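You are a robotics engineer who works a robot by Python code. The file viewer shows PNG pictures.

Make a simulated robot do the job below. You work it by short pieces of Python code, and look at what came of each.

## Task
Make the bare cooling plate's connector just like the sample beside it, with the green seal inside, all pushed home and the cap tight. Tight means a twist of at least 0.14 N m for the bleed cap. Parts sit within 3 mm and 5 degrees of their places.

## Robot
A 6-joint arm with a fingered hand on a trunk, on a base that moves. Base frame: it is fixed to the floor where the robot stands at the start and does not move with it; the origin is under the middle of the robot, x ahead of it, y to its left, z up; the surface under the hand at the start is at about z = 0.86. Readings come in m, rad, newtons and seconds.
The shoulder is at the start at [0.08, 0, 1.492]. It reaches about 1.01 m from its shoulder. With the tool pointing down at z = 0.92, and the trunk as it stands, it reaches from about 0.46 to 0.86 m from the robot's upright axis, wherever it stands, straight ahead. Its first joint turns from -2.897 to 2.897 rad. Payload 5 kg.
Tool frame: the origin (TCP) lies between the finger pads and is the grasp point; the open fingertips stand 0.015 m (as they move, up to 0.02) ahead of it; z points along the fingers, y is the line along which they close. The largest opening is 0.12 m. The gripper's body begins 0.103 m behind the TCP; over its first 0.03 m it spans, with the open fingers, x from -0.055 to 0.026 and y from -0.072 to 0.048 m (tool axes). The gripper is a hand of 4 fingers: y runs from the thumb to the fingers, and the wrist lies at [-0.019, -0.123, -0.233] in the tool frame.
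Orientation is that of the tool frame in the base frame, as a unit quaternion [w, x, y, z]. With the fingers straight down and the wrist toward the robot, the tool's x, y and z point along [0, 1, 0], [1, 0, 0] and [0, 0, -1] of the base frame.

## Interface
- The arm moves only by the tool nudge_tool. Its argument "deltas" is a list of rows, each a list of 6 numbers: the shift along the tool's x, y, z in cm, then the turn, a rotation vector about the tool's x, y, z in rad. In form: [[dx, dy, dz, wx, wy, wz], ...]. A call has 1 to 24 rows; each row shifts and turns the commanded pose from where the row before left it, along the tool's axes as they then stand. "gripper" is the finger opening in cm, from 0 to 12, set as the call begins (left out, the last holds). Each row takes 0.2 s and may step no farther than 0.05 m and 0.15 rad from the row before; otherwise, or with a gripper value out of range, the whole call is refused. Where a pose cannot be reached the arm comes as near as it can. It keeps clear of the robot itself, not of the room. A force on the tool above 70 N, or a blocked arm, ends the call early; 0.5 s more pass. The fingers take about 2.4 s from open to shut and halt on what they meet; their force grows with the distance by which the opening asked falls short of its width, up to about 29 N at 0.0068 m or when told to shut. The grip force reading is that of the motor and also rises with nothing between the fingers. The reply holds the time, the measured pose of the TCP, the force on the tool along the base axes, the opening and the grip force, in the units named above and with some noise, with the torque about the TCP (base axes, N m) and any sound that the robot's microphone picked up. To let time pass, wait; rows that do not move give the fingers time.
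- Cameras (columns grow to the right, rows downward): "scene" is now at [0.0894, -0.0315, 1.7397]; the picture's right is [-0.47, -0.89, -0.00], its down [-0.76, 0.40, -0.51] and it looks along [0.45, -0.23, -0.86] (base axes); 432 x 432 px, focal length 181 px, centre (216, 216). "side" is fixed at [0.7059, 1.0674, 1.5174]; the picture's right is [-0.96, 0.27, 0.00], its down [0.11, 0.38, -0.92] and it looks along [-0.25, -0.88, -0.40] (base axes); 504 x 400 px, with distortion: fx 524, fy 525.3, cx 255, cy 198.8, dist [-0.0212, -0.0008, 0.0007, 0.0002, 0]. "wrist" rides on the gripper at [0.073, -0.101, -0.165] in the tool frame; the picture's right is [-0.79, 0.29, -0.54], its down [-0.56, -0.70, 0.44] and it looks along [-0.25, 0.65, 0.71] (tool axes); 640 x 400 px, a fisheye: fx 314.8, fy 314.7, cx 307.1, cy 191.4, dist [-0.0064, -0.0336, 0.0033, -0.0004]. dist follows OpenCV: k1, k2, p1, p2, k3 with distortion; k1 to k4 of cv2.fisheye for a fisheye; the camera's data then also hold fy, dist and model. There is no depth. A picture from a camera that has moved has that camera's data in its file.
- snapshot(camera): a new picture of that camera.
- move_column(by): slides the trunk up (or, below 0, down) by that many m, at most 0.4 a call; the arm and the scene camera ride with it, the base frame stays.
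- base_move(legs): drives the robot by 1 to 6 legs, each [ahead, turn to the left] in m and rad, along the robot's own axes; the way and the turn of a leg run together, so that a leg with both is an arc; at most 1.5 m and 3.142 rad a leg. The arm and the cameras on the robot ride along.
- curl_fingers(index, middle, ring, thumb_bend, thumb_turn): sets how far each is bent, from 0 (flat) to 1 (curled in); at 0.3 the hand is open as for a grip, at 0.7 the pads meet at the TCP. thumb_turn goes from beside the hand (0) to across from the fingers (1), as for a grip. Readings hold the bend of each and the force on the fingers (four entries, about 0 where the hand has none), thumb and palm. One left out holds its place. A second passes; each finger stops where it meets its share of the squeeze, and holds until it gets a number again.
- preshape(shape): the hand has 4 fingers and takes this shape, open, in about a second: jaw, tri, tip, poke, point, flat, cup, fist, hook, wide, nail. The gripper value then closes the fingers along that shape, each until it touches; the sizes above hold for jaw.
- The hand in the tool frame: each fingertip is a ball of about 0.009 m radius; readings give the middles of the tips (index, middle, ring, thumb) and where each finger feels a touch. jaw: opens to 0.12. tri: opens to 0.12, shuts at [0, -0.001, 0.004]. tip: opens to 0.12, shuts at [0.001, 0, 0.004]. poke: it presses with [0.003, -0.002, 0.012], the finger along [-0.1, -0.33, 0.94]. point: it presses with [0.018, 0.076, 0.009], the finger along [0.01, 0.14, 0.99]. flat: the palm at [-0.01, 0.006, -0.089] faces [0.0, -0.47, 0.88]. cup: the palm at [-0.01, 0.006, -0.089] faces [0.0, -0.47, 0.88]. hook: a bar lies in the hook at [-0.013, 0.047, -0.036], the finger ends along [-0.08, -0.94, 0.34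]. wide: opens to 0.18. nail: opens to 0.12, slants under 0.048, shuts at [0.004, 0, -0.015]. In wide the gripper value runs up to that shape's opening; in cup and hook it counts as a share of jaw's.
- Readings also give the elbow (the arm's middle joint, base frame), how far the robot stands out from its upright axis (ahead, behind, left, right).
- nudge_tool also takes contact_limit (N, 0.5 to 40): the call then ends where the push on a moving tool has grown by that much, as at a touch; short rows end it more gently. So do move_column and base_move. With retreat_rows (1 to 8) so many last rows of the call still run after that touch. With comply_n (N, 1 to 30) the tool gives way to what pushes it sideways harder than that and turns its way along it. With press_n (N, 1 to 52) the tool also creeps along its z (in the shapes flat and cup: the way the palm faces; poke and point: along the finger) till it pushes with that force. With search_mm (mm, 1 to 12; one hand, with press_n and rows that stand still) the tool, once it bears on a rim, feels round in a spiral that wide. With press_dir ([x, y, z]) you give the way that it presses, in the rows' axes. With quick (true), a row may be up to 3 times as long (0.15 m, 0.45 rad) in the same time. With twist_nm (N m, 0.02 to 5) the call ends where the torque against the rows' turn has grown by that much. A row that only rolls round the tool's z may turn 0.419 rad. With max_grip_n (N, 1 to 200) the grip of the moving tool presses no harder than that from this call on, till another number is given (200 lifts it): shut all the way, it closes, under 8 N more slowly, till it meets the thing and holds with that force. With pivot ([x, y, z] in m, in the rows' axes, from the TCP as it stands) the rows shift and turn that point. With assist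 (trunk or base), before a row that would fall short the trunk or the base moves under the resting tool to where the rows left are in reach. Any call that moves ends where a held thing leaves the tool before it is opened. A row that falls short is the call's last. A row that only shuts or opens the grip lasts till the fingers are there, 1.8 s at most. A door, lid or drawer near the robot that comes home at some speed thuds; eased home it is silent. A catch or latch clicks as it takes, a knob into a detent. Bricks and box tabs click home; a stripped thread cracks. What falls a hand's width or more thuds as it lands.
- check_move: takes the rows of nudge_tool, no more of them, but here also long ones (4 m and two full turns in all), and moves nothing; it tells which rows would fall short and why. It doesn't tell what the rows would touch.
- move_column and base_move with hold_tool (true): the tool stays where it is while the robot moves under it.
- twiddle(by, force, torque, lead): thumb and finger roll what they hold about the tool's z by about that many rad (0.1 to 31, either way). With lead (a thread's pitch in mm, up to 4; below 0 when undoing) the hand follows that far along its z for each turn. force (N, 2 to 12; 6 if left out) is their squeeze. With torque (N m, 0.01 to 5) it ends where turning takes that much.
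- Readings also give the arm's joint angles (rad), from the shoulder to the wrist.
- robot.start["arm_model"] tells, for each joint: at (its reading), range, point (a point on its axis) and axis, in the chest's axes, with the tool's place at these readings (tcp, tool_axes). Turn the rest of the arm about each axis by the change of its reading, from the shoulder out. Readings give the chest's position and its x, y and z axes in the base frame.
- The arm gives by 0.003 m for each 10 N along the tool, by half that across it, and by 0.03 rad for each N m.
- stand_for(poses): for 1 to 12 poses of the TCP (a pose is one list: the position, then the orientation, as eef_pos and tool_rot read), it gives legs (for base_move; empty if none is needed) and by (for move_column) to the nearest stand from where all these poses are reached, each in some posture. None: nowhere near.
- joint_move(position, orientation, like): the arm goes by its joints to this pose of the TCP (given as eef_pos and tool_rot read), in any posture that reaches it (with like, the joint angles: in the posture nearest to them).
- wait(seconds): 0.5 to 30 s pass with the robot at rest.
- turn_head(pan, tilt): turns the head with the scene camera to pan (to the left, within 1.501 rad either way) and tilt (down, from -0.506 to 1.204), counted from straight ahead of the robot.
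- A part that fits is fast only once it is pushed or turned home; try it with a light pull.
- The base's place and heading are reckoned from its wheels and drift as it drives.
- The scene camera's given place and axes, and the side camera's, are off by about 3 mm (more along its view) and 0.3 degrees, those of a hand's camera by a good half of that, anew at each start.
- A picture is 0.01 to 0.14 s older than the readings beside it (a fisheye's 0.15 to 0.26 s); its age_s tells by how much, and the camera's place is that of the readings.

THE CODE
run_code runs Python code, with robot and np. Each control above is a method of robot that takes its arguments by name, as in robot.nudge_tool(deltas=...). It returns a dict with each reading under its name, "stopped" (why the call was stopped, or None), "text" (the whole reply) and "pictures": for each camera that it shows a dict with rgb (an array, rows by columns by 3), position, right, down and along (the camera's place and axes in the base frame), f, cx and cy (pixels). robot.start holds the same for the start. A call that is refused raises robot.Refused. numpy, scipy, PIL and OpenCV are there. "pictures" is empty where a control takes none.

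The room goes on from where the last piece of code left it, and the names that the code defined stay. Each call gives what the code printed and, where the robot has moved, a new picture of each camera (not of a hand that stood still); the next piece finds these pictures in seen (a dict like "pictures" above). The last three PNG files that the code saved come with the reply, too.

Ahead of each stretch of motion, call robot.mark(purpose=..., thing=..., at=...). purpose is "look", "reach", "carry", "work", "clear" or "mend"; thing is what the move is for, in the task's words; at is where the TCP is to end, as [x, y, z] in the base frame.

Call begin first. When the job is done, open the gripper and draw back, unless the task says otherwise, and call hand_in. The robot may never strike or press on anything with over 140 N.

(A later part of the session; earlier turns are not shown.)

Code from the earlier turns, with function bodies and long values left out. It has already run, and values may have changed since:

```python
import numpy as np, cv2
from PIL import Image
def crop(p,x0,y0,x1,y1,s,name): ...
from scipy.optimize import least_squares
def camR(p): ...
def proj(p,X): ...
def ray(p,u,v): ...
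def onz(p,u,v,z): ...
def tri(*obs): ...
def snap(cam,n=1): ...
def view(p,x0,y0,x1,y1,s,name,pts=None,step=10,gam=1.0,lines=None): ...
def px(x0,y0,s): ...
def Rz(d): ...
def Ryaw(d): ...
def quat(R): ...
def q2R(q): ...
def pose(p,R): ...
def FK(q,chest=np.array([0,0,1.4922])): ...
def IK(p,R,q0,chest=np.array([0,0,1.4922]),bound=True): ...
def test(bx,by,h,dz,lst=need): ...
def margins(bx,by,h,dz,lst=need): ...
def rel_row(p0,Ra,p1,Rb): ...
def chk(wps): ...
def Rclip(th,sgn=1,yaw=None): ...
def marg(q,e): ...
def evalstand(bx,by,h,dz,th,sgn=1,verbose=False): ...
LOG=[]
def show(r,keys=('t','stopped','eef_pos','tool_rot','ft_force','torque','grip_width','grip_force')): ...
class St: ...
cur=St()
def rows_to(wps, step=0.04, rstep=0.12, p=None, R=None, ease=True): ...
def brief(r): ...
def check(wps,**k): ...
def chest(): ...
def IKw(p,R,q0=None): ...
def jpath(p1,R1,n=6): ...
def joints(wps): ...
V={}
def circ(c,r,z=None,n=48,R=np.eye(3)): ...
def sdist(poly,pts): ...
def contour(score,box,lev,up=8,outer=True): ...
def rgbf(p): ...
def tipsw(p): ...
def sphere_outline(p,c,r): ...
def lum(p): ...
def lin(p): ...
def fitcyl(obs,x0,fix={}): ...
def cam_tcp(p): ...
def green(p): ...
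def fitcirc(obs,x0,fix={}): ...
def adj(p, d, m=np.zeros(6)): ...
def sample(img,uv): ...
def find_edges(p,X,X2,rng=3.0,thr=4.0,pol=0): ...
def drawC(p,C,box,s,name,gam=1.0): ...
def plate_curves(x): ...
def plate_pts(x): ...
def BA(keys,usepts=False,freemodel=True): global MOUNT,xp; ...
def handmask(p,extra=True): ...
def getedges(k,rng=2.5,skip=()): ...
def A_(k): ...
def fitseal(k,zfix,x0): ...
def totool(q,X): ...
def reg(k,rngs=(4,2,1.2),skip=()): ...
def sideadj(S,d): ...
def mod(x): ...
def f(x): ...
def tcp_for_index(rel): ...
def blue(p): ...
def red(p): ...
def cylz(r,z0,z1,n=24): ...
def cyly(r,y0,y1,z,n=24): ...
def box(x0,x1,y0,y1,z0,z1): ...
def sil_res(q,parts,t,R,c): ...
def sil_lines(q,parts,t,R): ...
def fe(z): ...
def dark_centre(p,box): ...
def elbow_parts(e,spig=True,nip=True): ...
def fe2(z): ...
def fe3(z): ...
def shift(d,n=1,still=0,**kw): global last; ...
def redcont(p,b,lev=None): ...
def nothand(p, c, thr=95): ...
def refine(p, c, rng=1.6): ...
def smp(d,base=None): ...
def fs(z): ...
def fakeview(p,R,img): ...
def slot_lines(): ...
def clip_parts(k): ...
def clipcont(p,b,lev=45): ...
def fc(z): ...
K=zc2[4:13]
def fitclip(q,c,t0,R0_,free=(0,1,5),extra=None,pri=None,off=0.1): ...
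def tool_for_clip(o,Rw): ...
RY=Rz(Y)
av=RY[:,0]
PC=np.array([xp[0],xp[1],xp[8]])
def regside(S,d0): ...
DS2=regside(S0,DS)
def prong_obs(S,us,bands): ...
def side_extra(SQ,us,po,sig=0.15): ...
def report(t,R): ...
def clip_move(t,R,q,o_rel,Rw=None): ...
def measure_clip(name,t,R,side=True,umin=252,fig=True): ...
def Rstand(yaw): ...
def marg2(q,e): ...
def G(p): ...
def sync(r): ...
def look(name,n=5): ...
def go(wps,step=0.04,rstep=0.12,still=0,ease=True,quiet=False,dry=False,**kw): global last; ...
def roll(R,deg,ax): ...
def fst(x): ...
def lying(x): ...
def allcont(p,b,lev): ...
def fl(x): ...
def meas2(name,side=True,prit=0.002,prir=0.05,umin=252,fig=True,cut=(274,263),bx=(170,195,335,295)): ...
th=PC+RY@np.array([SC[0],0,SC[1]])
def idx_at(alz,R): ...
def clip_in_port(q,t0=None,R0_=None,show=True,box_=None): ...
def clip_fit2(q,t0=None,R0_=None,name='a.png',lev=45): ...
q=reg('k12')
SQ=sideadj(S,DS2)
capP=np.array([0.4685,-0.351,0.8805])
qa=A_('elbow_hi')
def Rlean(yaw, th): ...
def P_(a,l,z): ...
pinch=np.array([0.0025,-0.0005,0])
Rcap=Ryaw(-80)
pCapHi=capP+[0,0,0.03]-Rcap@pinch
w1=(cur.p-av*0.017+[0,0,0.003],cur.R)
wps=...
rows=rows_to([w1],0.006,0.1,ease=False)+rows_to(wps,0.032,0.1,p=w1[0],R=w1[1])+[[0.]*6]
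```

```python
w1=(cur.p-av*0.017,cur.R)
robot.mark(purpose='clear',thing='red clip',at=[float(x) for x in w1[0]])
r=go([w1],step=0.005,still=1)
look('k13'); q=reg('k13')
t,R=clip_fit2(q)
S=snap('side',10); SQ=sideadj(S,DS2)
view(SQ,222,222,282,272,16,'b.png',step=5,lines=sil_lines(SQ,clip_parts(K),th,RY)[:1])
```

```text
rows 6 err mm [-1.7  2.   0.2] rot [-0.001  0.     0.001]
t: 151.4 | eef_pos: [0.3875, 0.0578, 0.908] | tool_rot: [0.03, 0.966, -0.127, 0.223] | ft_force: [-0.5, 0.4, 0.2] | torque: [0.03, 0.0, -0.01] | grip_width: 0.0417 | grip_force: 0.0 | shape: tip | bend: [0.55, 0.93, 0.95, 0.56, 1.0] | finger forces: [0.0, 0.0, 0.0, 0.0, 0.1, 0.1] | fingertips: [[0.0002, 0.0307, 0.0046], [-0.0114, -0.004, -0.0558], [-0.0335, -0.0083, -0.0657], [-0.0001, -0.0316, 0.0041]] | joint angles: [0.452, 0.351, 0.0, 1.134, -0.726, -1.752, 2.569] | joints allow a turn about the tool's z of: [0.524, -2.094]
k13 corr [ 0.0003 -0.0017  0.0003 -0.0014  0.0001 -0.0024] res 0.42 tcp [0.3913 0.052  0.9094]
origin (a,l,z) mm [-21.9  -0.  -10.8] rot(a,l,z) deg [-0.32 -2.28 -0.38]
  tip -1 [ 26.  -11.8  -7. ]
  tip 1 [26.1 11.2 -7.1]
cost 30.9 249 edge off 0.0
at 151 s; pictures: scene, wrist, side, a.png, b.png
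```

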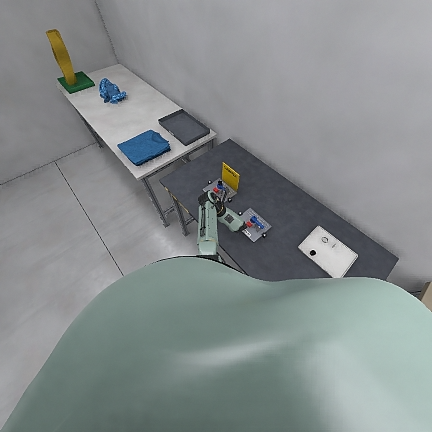

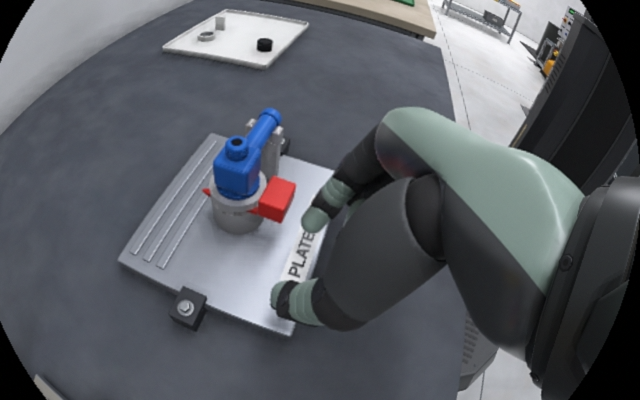

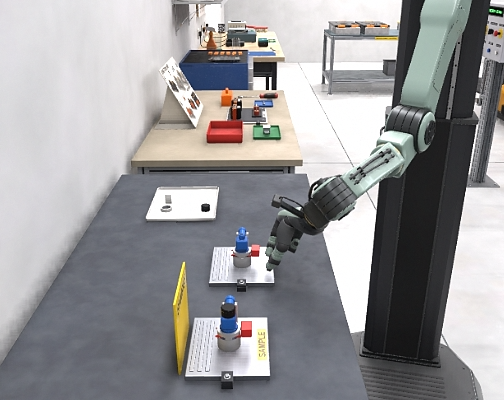

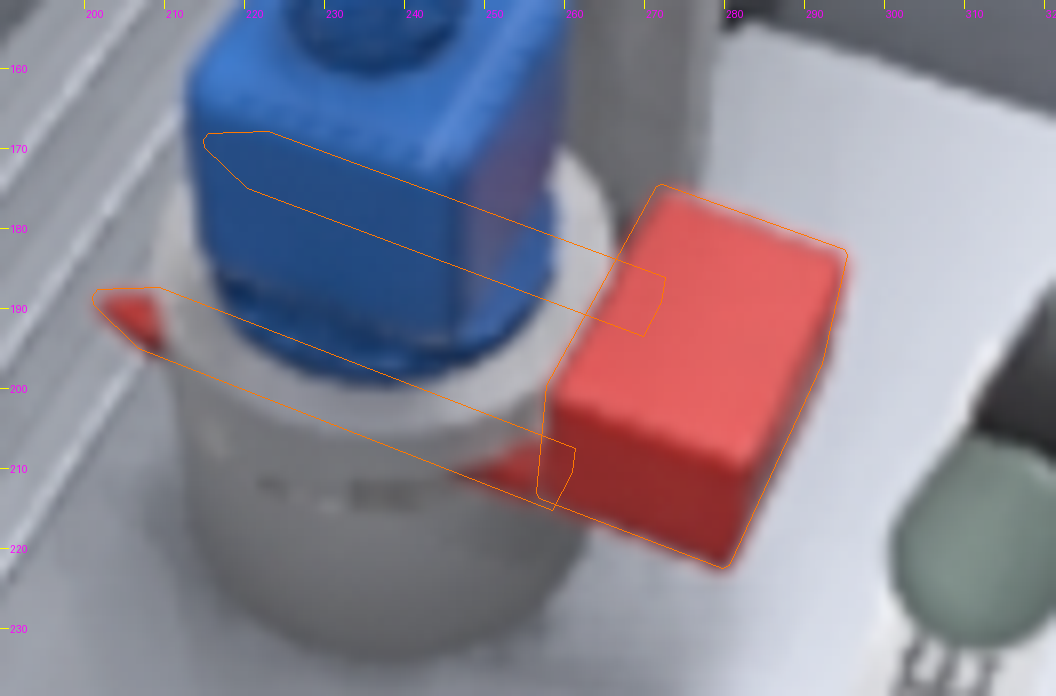

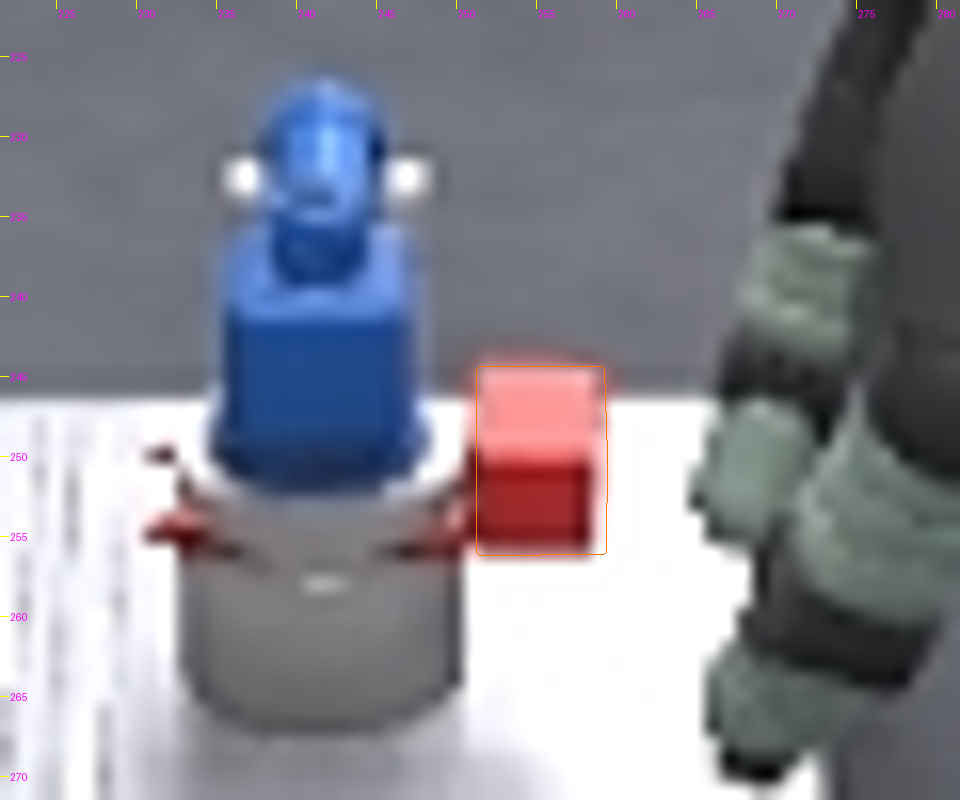

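```python
robot.mark(purpose='reach',thing='bleed cap',at=[float(x) for x in capP-Rcap@pinch])
r=go(wps,step=0.032,rstep=0.1,still=1,gripper=3.7)
look('cap_hi'); qc=A_('cap_hi')
c0=proj(qc,capP)[0].astype(int)
view(qc,c0[0]-70,c0[1]-60,c0[0]+70,c0[1]+70,7,'a.png',lines=[circ(capP,0.0132,capP[2]),circ(capP,0.0132,0.8655)],gam=0.8)
```

```text
rows 16 err mm [-0.2  1.3  3.3] rot [ 0.     0.    -0.002]
t: 155.0 | eef_pos: [0.4674, -0.347, 0.9138] | tool_rot: [0.0, 0.996, 0.089, 0.0] | ft_force: [-0.2, 0.3, 0.3] | torque: [0.0, 0.0, -0.03] | grip_width: 0.0385 | grip_force: 0.1 | shape: tip | bend: [0.57, 0.93, 0.95, 0.57, 1.0] | finger forces: [0.0, 0.0, 0.0, 0.0, 0.0, 0.0] | fingertips: [[0.0014, 0.0281, 0.0043], [-0.0118, -0.0042, -0.0549], [-0.0335, -0.0083, -0.0657], [-0.0002, -0.0277, 0.0027]] | joint angles: [1.326, 0.468, 0.0, 1.058, -0.607, -1.279, 1.243] | joints allow a turn about the tool's z of: [0.524, -2.269]
at 155 s; pictures: scene, wrist, side, a.png
```

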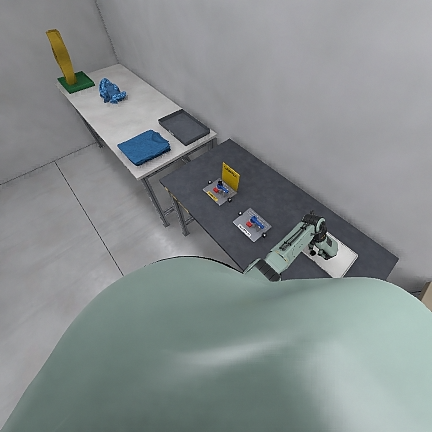

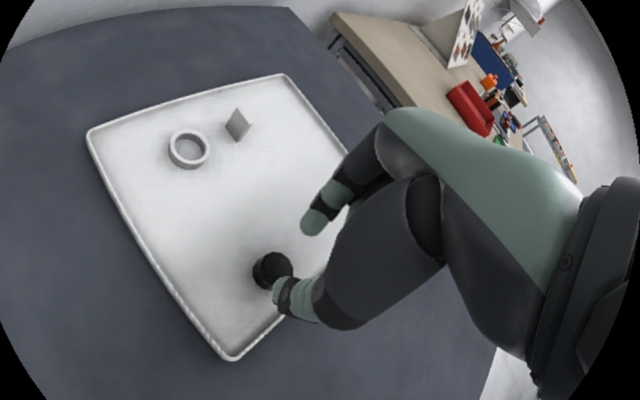

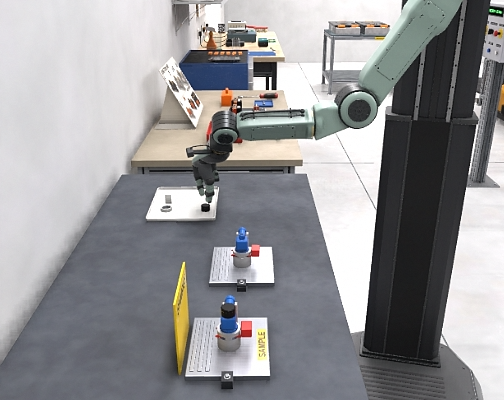

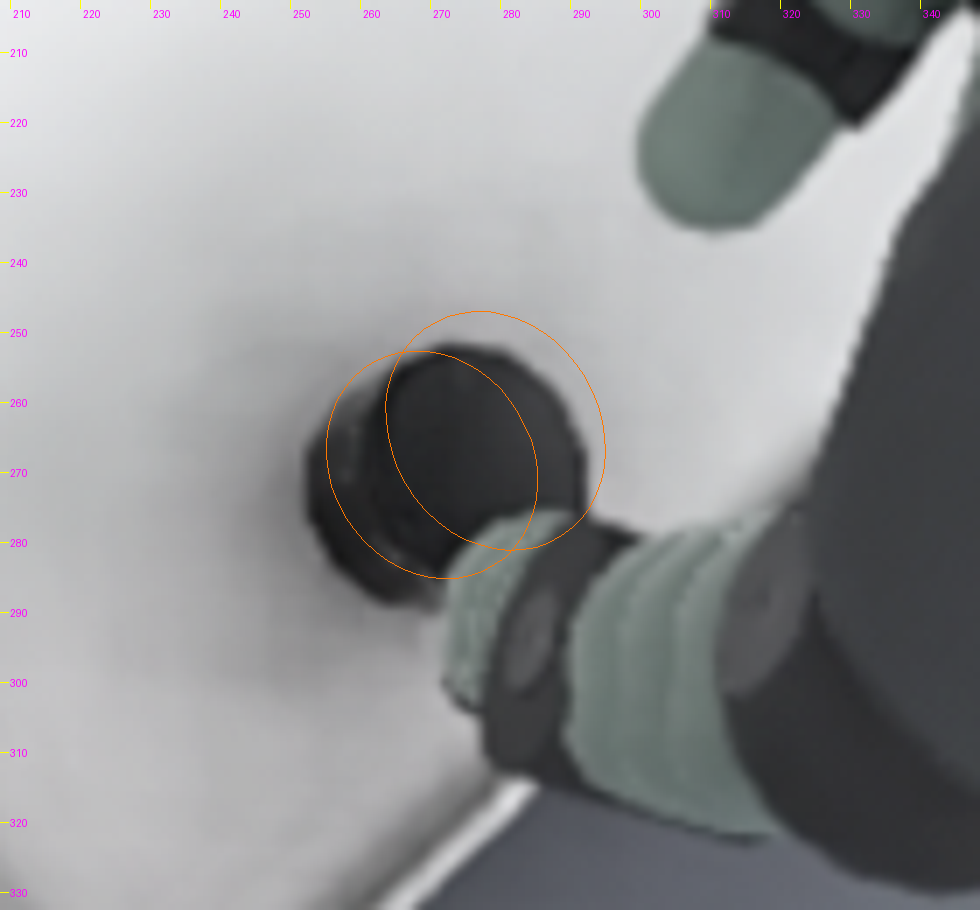

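```python
L_=lum(qc)
c=contour(-L_,(245,243,298,296),-110)
c=c[~((c[:,0]>268)&(c[:,1]>273))]; c=c[(c[:,0]<296)]
for fx in ({'z0':0.8655,'z1':0.8807,'r':0.0132},{'z0':0.8655},{'z0':0.8635},{'r':0.013}):
    x,res=fitcyl([(qc,c)],np.array([capP[0],capP[1],0.8655,0.8807,0.0132]),fix=fx); print(np.round(x,4),round(res,2),'tool',np.round(totool(qc,np.array([x[0],x[1],x[3]]))*1000,1))
x,res=fitcyl([(qc,c)],np.array([capP[0],capP[1],0.8655,0.8807,0.0132]),fix={'z0':0.8655})
view(qc,235,235,310,305,12,'a.png',lines=[circ(x[:2],x[4],x[2]),circ(x[:2],x[4],x[3])],gam=0.6)
print(qc['tcp'],cur.p)
S=snap('side',10); SQ=sideadj(S,DS2)
view(SQ,185,175,230,225,18,'b.png',step=5)
```

```text
[ 0.4687 -0.3451  0.8655  0.8807  0.0138] 0.65 tool [ 2.9 -4.5 31.6]
[ 0.4704 -0.3423  0.8655  0.888   0.0128] 0.27 tool [ 5.1 -7.  24.3]
[ 0.4699 -0.3433  0.8635  0.8862  0.0129] 0.27 tool [ 4.5 -6.1 26.1]
[ 0.4695 -0.3441  0.8619  0.8847  0.013 ] 0.26 tool [ 3.9 -5.3 27.6]
[ 0.4666 -0.3501  0.9123] [ 0.4661 -0.3519  0.9105]
at 155 s; pictures: a.png, b.png
```

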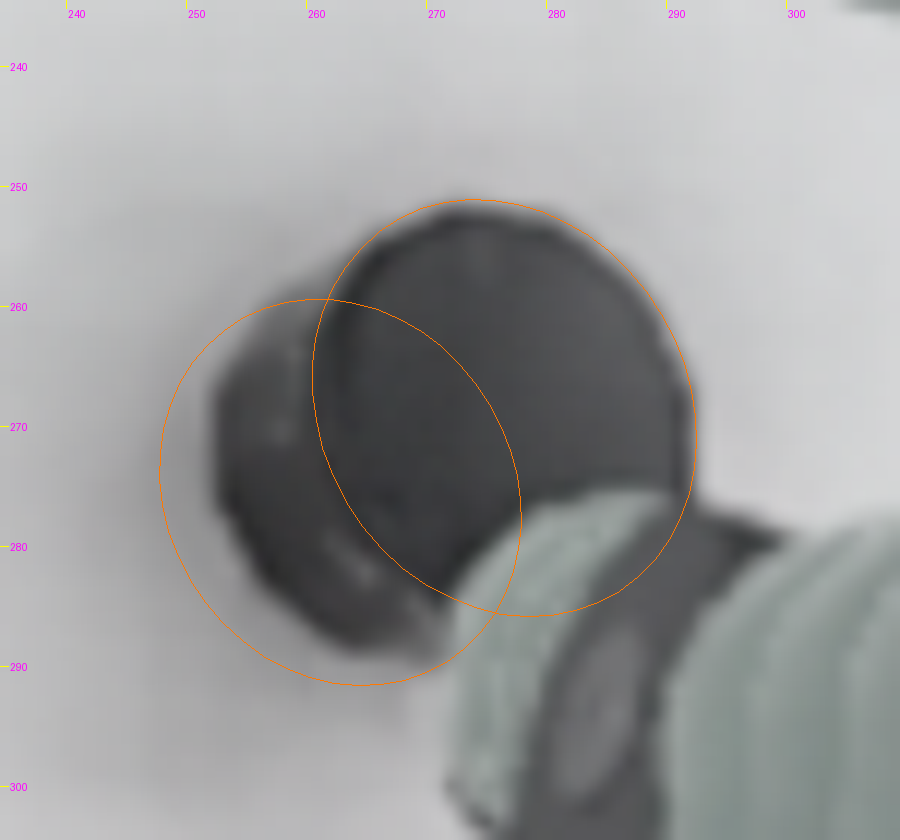

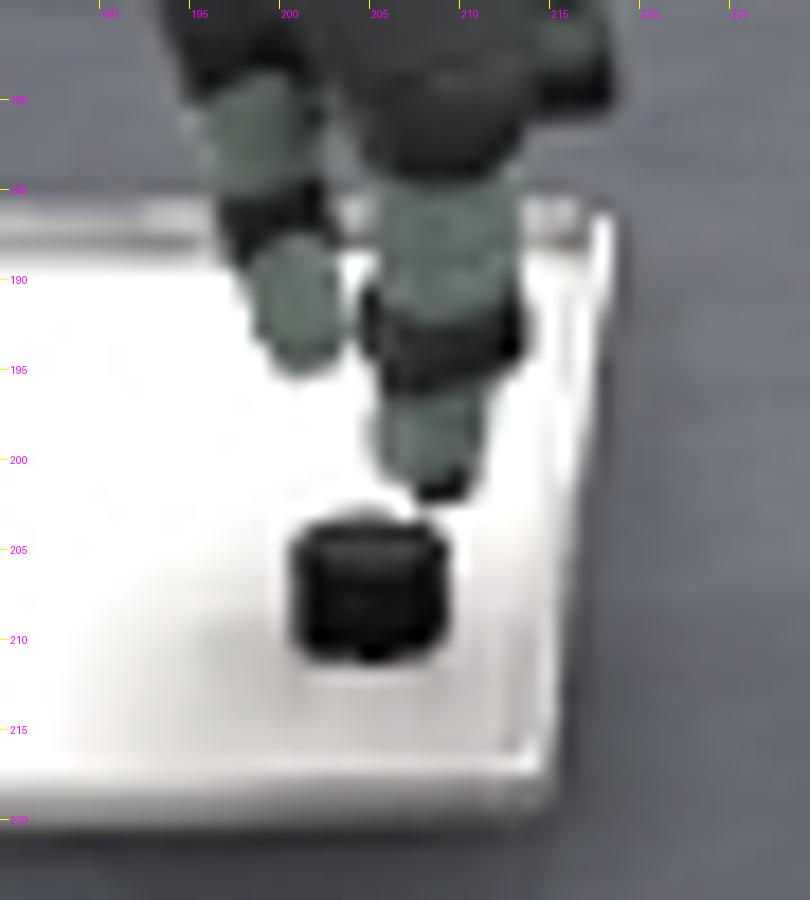

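```python
c=refine(qc,contour(-L_,(245,243,298,296),-70),2.0)
c=c[~((c[:,0]>268)&(c[:,1]>273))]; c=c[(c[:,0]<296)]
for fx in ({'z0':0.8655,'z1':0.8807,'r':0.0132},{'z0':0.8655},{'z0':0.8635},{'r':0.013}):
    x,res=fitcyl([(qc,c)],np.array([capP[0],capP[1],0.8655,0.8807,0.0132]),fix=fx); print(np.round(x,4),round(res,2),'tool',np.round(totool(qc,np.array([x[0],x[1],x[3]]))*1000,1))
x,res=fitcyl([(qc,c)],np.array([capP[0],capP[1],0.8655,0.8807,0.0132]),fix={'z0':0.8655})
view(qc,235,235,310,305,12,'a.png',lines=[circ(x[:2],x[4],x[2]),circ(x[:2],x[4],x[3])],gam=0.6)
```

```text
[ 0.4684 -0.3462  0.8655  0.8807  0.0132] 0.15 tool [ 2.4 -3.5 31.6]
[ 0.4685 -0.346   0.8655  0.8813  0.0131] 0.13 tool [ 2.6 -3.7 31. ]
[ 0.468  -0.3471  0.8635  0.8795  0.0132] 0.13 tool [ 1.9 -2.7 32.8]
[ 0.4689 -0.3451  0.8672  0.8829  0.013 ] 0.13 tool [ 3.1 -4.4 29.4]
at 155 s; pictures: a.png
```

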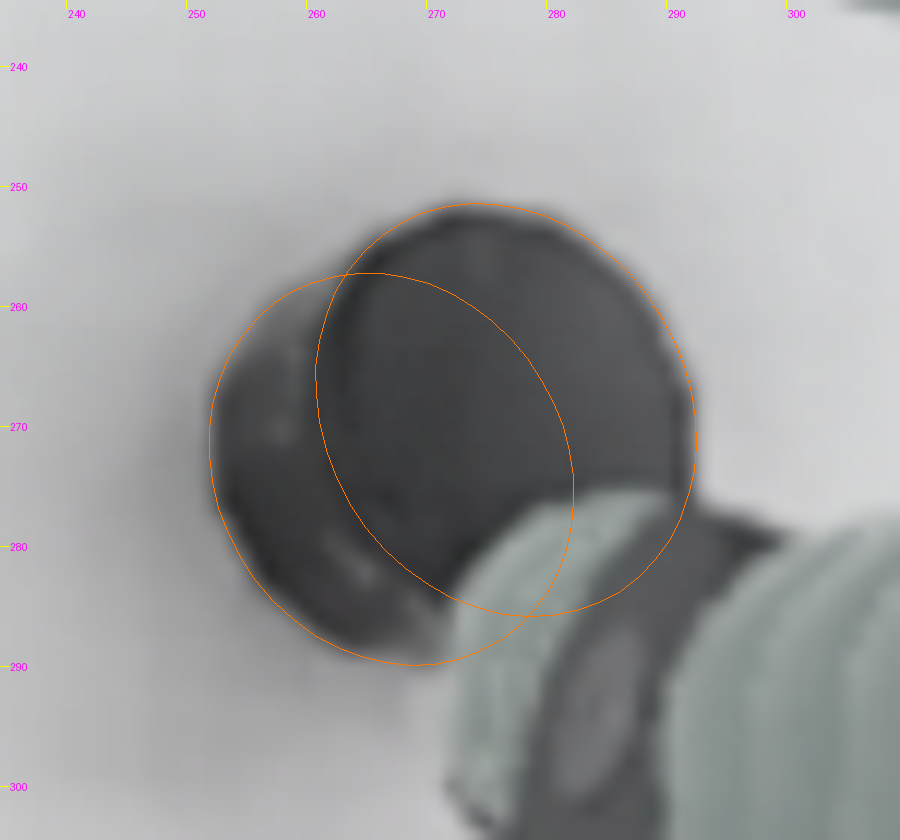

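```python
dt=np.array([0.0024-0.0020,-0.0035+0.0005,0])
p1=cur.p+cur.R@(dt+[0,0,0.012]); p2=cur.p+cur.R@(dt+[0,0,0.031])
r=go([(p1,cur.R),(p2,cur.R)],step=0.005,still=2,contact_limit=3)
look('cap_lo'); qc=A_('cap_lo'); L_=lum(qc)
X=np.array([0.4684,-0.3462,0.8807]); print('cap top in tool',totool(qc,X)*1000)
view(qc,250,195,350,310,8,'a.png',lines=[circ(X,0.0132,0.8807),circ(X,0.0132,0.8655)],gam=0.7)
S=snap('side',10); SQ=sideadj(S,DS2)
view(SQ,185,175,230,225,18,'b.png',step=5)
```

```text
rows 10 err mm [-0.1  2.9  2.1] rot [ 0.     0.    -0.004]
t: 157.2 | eef_pos: [0.4673, -0.3424, 0.8816] | tool_rot: [0.0, 0.996, 0.088, 0.0] | ft_force: [0.1, -0.1, 0.4] | mean force: [0.04, -0.13, -0.22] | torque: [0.01, 0.02, 0.0] | grip_width: 0.0385 | grip_force: 0.2 | shape: tip | bend: [0.57, 0.93, 0.95, 0.57, 1.0] | finger forces: [0.1, 0.0, 0.1, 0.1, 0.1, 0.0] | fingertips: [[0.0014, 0.0281, 0.0043], [-0.0118, -0.0042, -0.0549], [-0.0335, -0.0083, -0.0657], [-0.0002, -0.0277, 0.0027]] | joint angles: [1.319, 0.487, 0.0, 0.932, -0.63, -1.196, 1.314] | joints allow a turn about the tool's z of: [0.349, -2.094]
cap top in tool [ 2.7851 -1.7573  2.0584]
at 157 s; pictures: scene, wrist, side, a.png, b.png
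```

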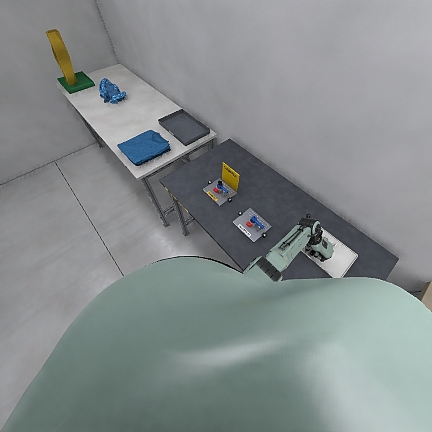

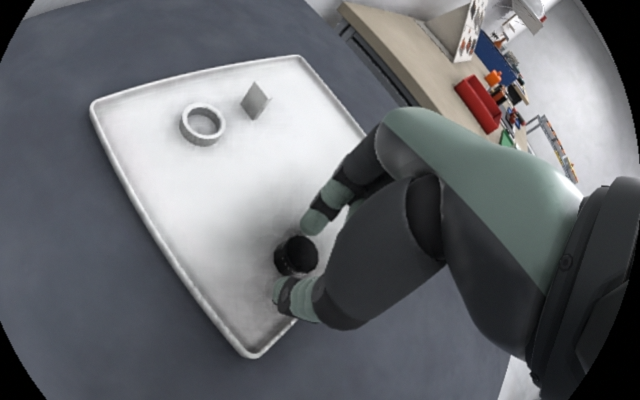

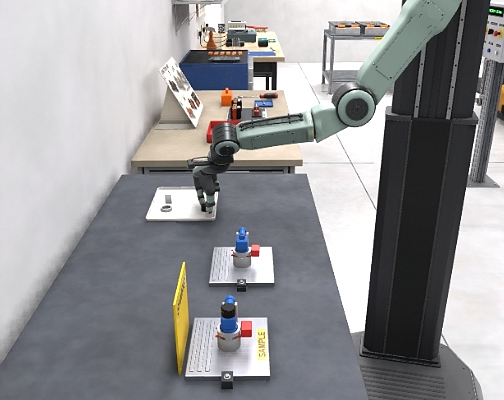

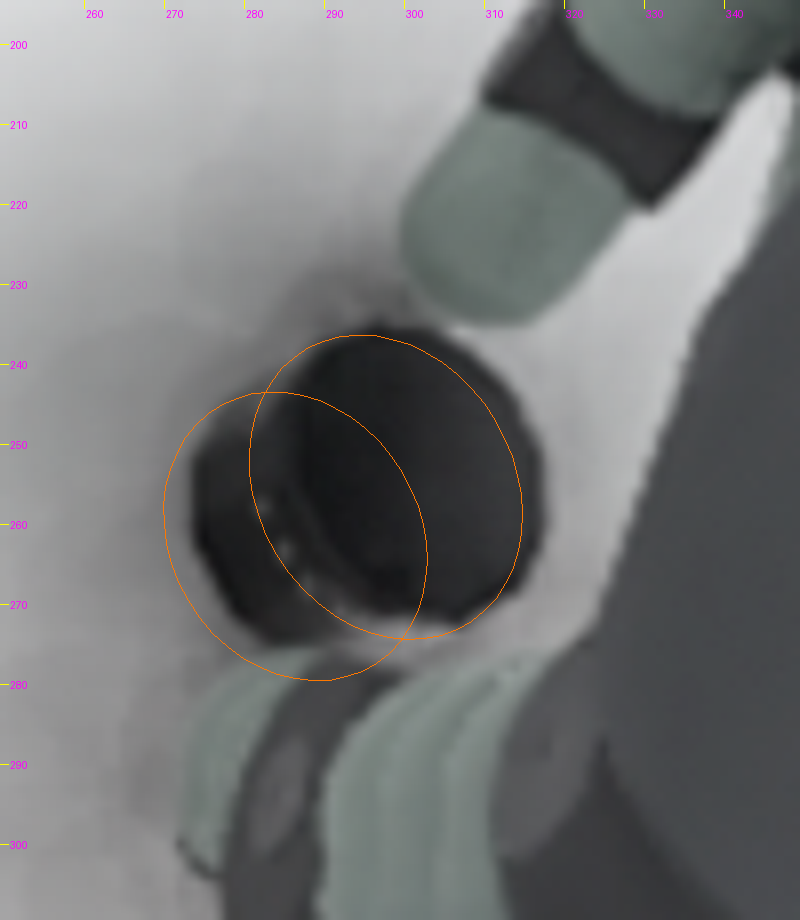

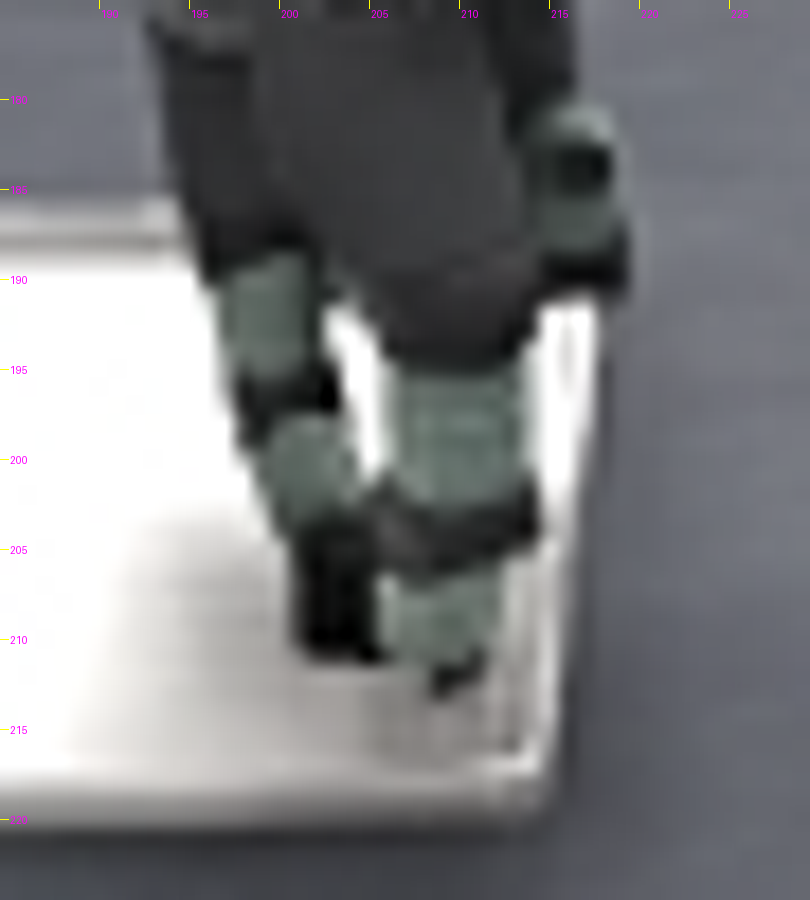

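```python
c=refine(qc,contour(-L_,(266,230,322,277),-62),2.0)
c=c[(c[:,1]<271)|(c[:,0]>299)]; c=c[c[:,1]<273.5]; c=c[~((c[:,0]<292)&(c[:,1]<248))]
for fx in ({'z0':0.8655,'z1':0.8812,'r':0.0131},{'r':0.0131},{'r':0.013},{'z0':0.8655}):
    x,res=fitcyl([(qc,c)],np.array([X[0],X[1],0.8655,0.8807,0.0132]),fix=fx); print(np.round(x,4),round(res,2),'tool',np.round(totool(qc,np.array([x[0],x[1],x[3]]))*1000,1))
view(qc,250,195,350,310,8,'a.png',lines=[circ(x[:2],x[4],x[2]),circ(x[:2],x[4],x[3])],gam=0.7)
print(qc['tcp'])
```

```text
[ 0.4673 -0.3489  0.8655  0.8812  0.0131] 0.25 tool [1.2 0.7 1.6]
[ 0.4674 -0.3485  0.8659  0.8819  0.0131] 0.19 tool [1.5 0.3 0.8]
[ 0.4678 -0.3476  0.8673  0.8832  0.013 ] 0.19 tool [ 2.  -0.5 -0.4]
[ 0.4673 -0.3487  0.8655  0.8815  0.0131] 0.19 tool [1.3 0.6 1.2]
[ 0.466  -0.3484  0.8828]
at 157 s; pictures: a.png
```

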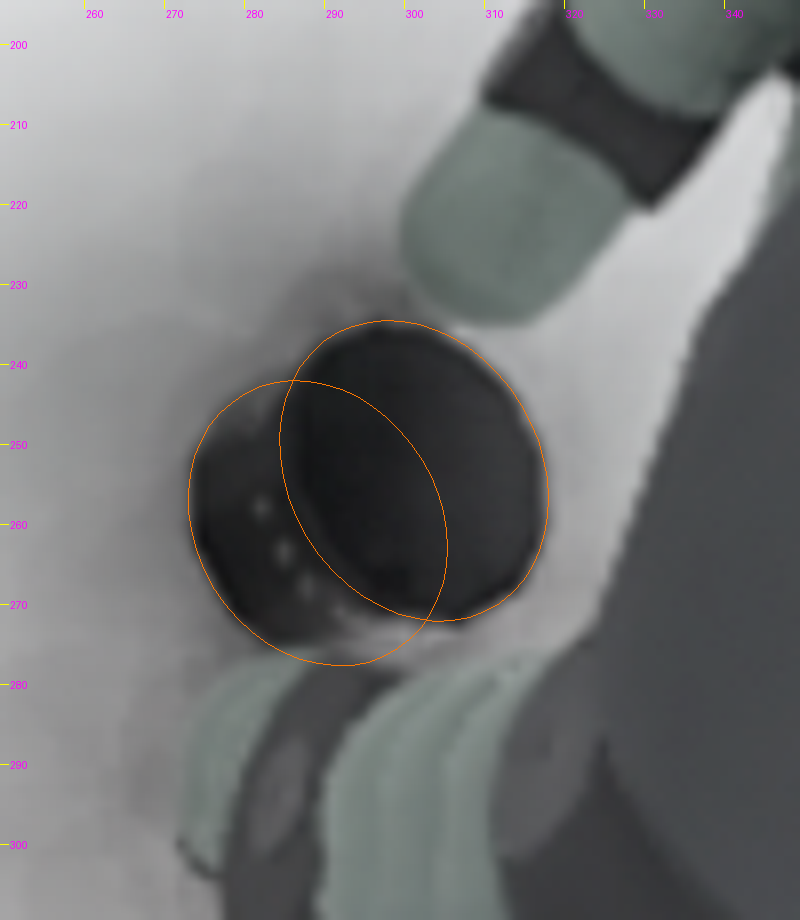

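```python
r=go([(cur.p+[0,0,-0.005],cur.R)],step=0.001,still=1,contact_limit=2.5,ease=False)
print(r['stopped'])
if r['stopped']:
    r=robot.nudge_tool(deltas=[[0.]*6]*2,gripper=0,max_grip_n=12); last=r; LOG.append(r); brief(r)
look('cap_grip'); qc=A_('cap_grip'); L_=lum(qc)
view(qc,250,195,350,310,8,'a.png',gam=0.7)
```

```text
rows 6 err mm [0.5 2.1 5.6] rot [ 0.     0.    -0.002]
t: 158.6 | eef_pos: [0.468, -0.3432, 0.8801] | tool_rot: [0.0, 0.996, 0.089, 0.0] | ft_force: [0.0, 0.0, 0.1] | torque: [0.02, -0.03, 0.01] | grip_width: 0.0383 | grip_force: 0.1 | shape: tip | bend: [0.57, 0.93, 0.95, 0.57, 1.0] | finger forces: [0.8, 0.0, 0.0, 0.0, 0.0, 0.1] | fingertips: [[-0.0003, 0.0271, 0.0048], [-0.0118, -0.0042, -0.0549], [-0.0335, -0.0083, -0.0657], [0.0, -0.0299, 0.0026]] | touch: [[0.004, 0.03, 0.016], -, -, -] | joint angles: [1.321, 0.489, 0.0, 0.922, -0.634, -1.189, 1.319] | joints allow a turn about the tool's z of: [0.349, -2.094] | stopped in row 4: the force on the tool changed by as much as was asked; the commanded pose now lies on the row's line, as far along as the tool got
stopped in row 4: the force on the tool changed by as much as was asked; the commanded pose now lies on the row's line, as far along as the tool got
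t: 160.1 | eef_pos: [0.468, -0.3432, 0.8801] | tool_rot: [0.0, 0.996, 0.089, 0.0] | ft_force: [0.6, 0.1, 0.9] | mean force: [-0.05, -0.52, 1.42] | torque: [-0.05, 0.0, 0.04] | grip_width: 0.0218 | grip_force: 11.8 | shape: tip | bend: [0.64, 0.96, 0.98, 0.62, 1.0] | finger forces: [11.2, 0.0, 0.0, 0.0, 10.1, 0.0] | fingertips: [[0.0027, 0.0177, 0.0044], [-0.0109, -0.0044, -0.0602], [-0.0331, -0.0076, -0.071], [-0.0005, -0.0224, 0.0032]] | touch: [[0.0026, 0.0124, 0.0049], -, -, [0.0008, -0.0149, 0.0028]] | joint angles: [1.321, 0.489, 0.0, 0.922, -0.632, -1.189, 1.319] | joints allow a turn about the tool's z of: [0.349, -2.094]
at 160 s; pictures: scene, wrist, side, a.png
```

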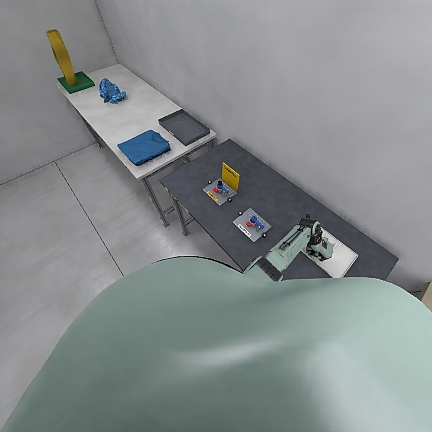

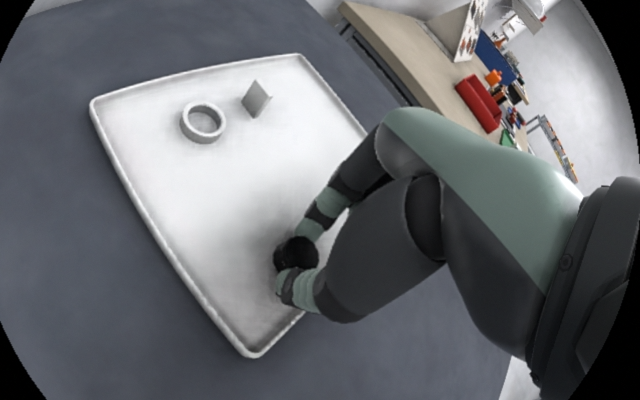

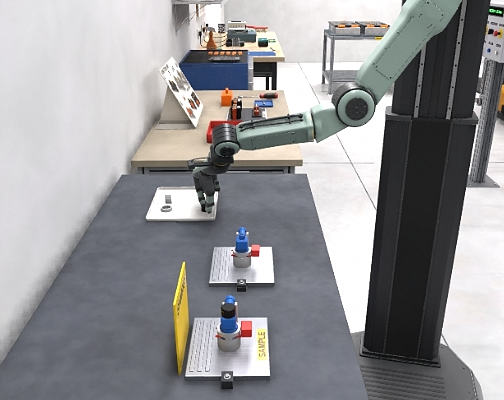

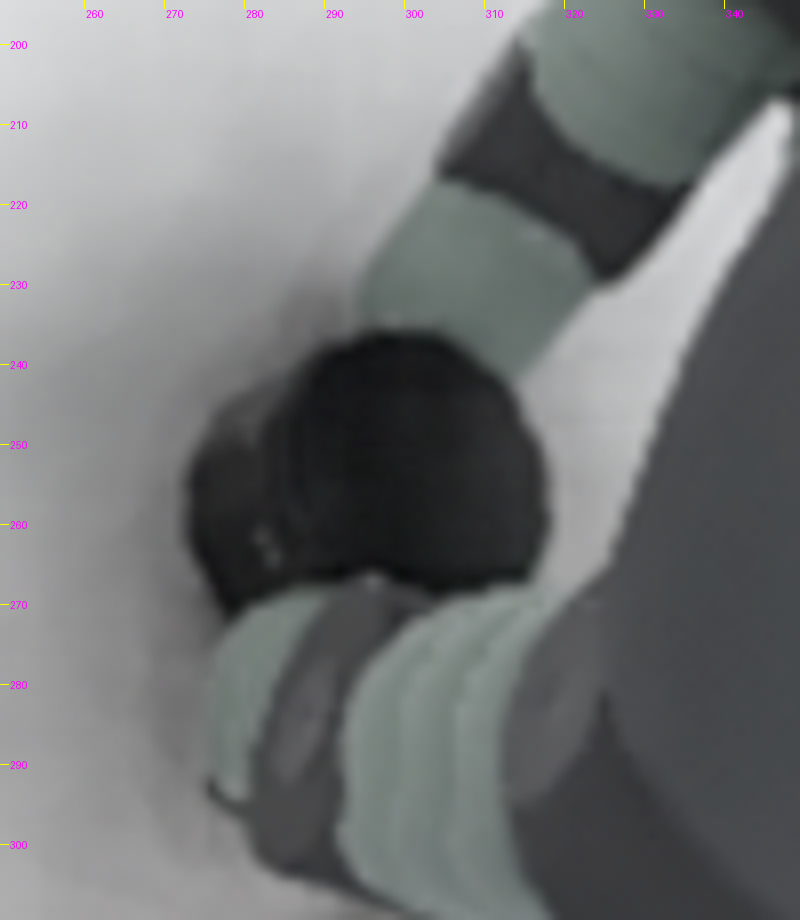

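```python
def cap_outline(qc):
    L_=lum(qc)
    c=refine(qc,contour(-L_,(266,230,324,274),-62),2.0)
    c=c[(c[:,1]<265)]; c=c[~((c[:,0]<288)&(c[:,1]<250))]
    return c
c=cap_outline(qc)
for fx in ({'r':0.0131},{'z0':0.8655}):
    x,res=fitcyl([(qc,c)],np.array([X[0],X[1],0.8655,0.8807,0.0132]),fix=fx); print(np.round(x,4),round(res,2),'tool top',np.round(totool(qc,np.array([x[0],x[1],x[3]]))*1000,1),'bottom',np.round(totool(qc,np.array([x[0],x[1],x[2]]))*1000,1))
view(qc,250,195,350,310,8,'a.png',lines=[circ(x[:2],x[4],x[2]),circ(x[:2],x[4],x[3])],gam=0.7)
c_ref=c.copy()
obs=[]
for k in ('k0','k1','k2','k3','k6','k7','k10','k12','k13'):
    qq=A_(k); u=proj(qq,PC+[0,0,0.0406])[0].astype(int)
    d=dark_centre(qq,(u[0]-7,u[1]-7,u[0]+8,u[1]+8)); obs.append((qq,d))
    print(k,np.round(RY.T@(onz(qq,*d,PC[2]+0.0406)-PC)*1000,1))
s=least_squares(lambda X:np.concatenate([proj(a,X)[0]-d for a,d in obs]),PC+[0,0,0.04],x_scale=1e-3); print(RY.T@(s.x-PC)*1000,np.round(s.fun,1))
```

```text
[ 0.4666 -0.3453  0.864   0.8808  0.0131] 0.18 tool top [ 1.9 -1.4 -1.1] bottom [ 1.9 -1.4 15.6]
[ 0.467  -0.3444  0.8655  0.8821  0.013 ] 0.18 tool top [ 2.5 -2.2 -2.5] bottom [ 2.5 -2.2 14.2]
k0 [ 0.8 -0.2 40.6]
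k1 [ 0.3 -0.5 40.6]
k2 [ 0.2 -0.5 40.6]
k3 [ 0.1 -0.5 40.6]
k6 [ 0.1 -0.6 40.6]
k7 [ 0.2 -0.5 40.6]
k10 [ 0.1 -0.6 40.6]
k12 [ 0.  -0.9 40.6]
k13 [ 0.1 -0.5 40.6]
[-0.0802 -0.008  41.2445] [ 0.1 -0.   0.1 -0.1 -0.1 -0.   0.2  0.1  0.   0.2  0.1 -0.2 -0.  -0.1 -0.3  0.1 -0.1 -0.2]
at 160 s; pictures: a.png
```

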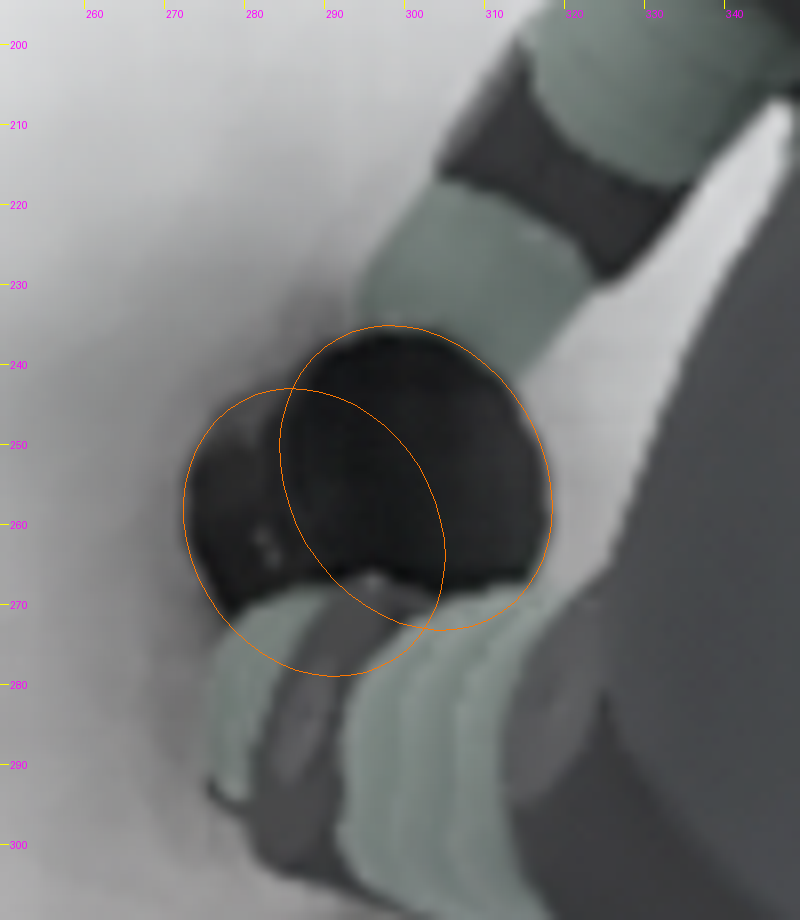

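```python
capB=np.array([0.0019,-0.0014,0.0156])
NT=PC+[0,0,0.0412]
Rn=Ryaw(-8); pNip=NT+[0,0,0.008]-Rn@capB
wps=[(cur.p+[0,0.002,0.028],Ryaw(-79)),(np.array([0.463,-0.27,0.955]),Ryaw(-66)),(np.array([0.452,-0.12,0.985]),Ryaw(-34)),(pNip+[0,-0.02,0.006],Ryaw(-12)),(pNip,Rn)]
go(wps,step=0.024,rstep=0.09,still=2,dry=True); joints(wps)
robot.mark(purpose='carry',thing='bleed cap',at=[float(x) for x in pNip-[0,0,0.015]])
r=go(wps,step=0.024,rstep=0.09,still=2)
look('cap_nip'); q=reg('cap_nip')
Xb=q['tcp']+q['R']@capB; print('cap bottom (if unmoved)',RY.T@(Xb-NT)*1000)
view(q,225,195,350,330,7,'a.png',lines=[circ(Xb,0.0131,Xb[2]),circ(Xb,0.0131,Xb[2]+0.0165),circ(NT,0.0072,NT[2])],gam=0.7)
S=snap('side',10); SQ=sideadj(S,DS2)
view(SQ,220,205,265,255,18,'b.png',step=5)
```

```text
20 every row is in reach
fingertips at the last pose, as now bent (base frame): [[0.461, -0.001, 0.97], [0.438, -0.011, 1.036], [0.431, -0.032, 1.046], [0.422, 0.002, 0.972]]
[ 0.467 -0.345  0.908] [-79.   0.  -0.] [ 1.33  0.46  1.05 -0.61 -1.26  1.24] 0.0
[ 0.463 -0.27   0.955] [-66.   0.  -0.] [ 1.22  0.33  1.39 -0.54 -1.37  1.02] 0.0
[ 0.452 -0.12   0.985] [-34.   0.  -0.] [ 1.02  0.19  1.68 -0.38 -1.35  0.63] 0.0
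[ 0.445 -0.024  0.982] [-12.   0.  -0.] [ 0.91  0.16  1.71 -0.23 -1.27  0.37] 0.0
[ 0.445 -0.004  0.976] [-8.  0. -0.] [ 0.88  0.16  1.69 -0.21 -1.24  0.34] 0.0
rows 20 err mm [-1.7  0.7 -0.6] rot [0.    0.006 0.002]
t: 164.3 | eef_pos: [0.4431, 0.0002, 0.9752] | tool_rot: [-0.002, 0.752, 0.659, -0.002] | ft_force: [-0.5, 0.6, -0.1] | mean force: [-0.25, 0.36, -0.13] | torque: [0.01, 0.01, 0.0] | grip_width: 0.021 | grip_force: 12.0 | shape: tip | bend: [0.63, 1.0, 1.0, 0.62, 1.0] | finger forces: [10.7, 0.1, 0.0, 0.0, 10.6, 0.1] | fingertips: [[0.0027, 0.0177, 0.0044], [-0.0104, -0.0037, -0.0691], [-0.0325, -0.0054, -0.0777], [0.0004, -0.0221, 0.0032]] | touch: [[0.0013, 0.0116, 0.0039], -, -, [0.002, -0.0138, 0.0032]] | joint angles: [0.876, 0.159, 0.0, 1.696, -0.204, -1.248, 0.332] | joints allow a turn about the tool's z of: [2.443, -2.618]
cap_nip corr [ 0.001  -0.0024 -0.0002 -0.0014  0.0008 -0.0031] res 0.42 tcp [ 0.4454 -0.006   0.9758]
cap bottom (if unmoved) [ 0.3233 -2.0075  8.0092]
at 164 s; pictures: scene, wrist, side, a.png, b.png
```

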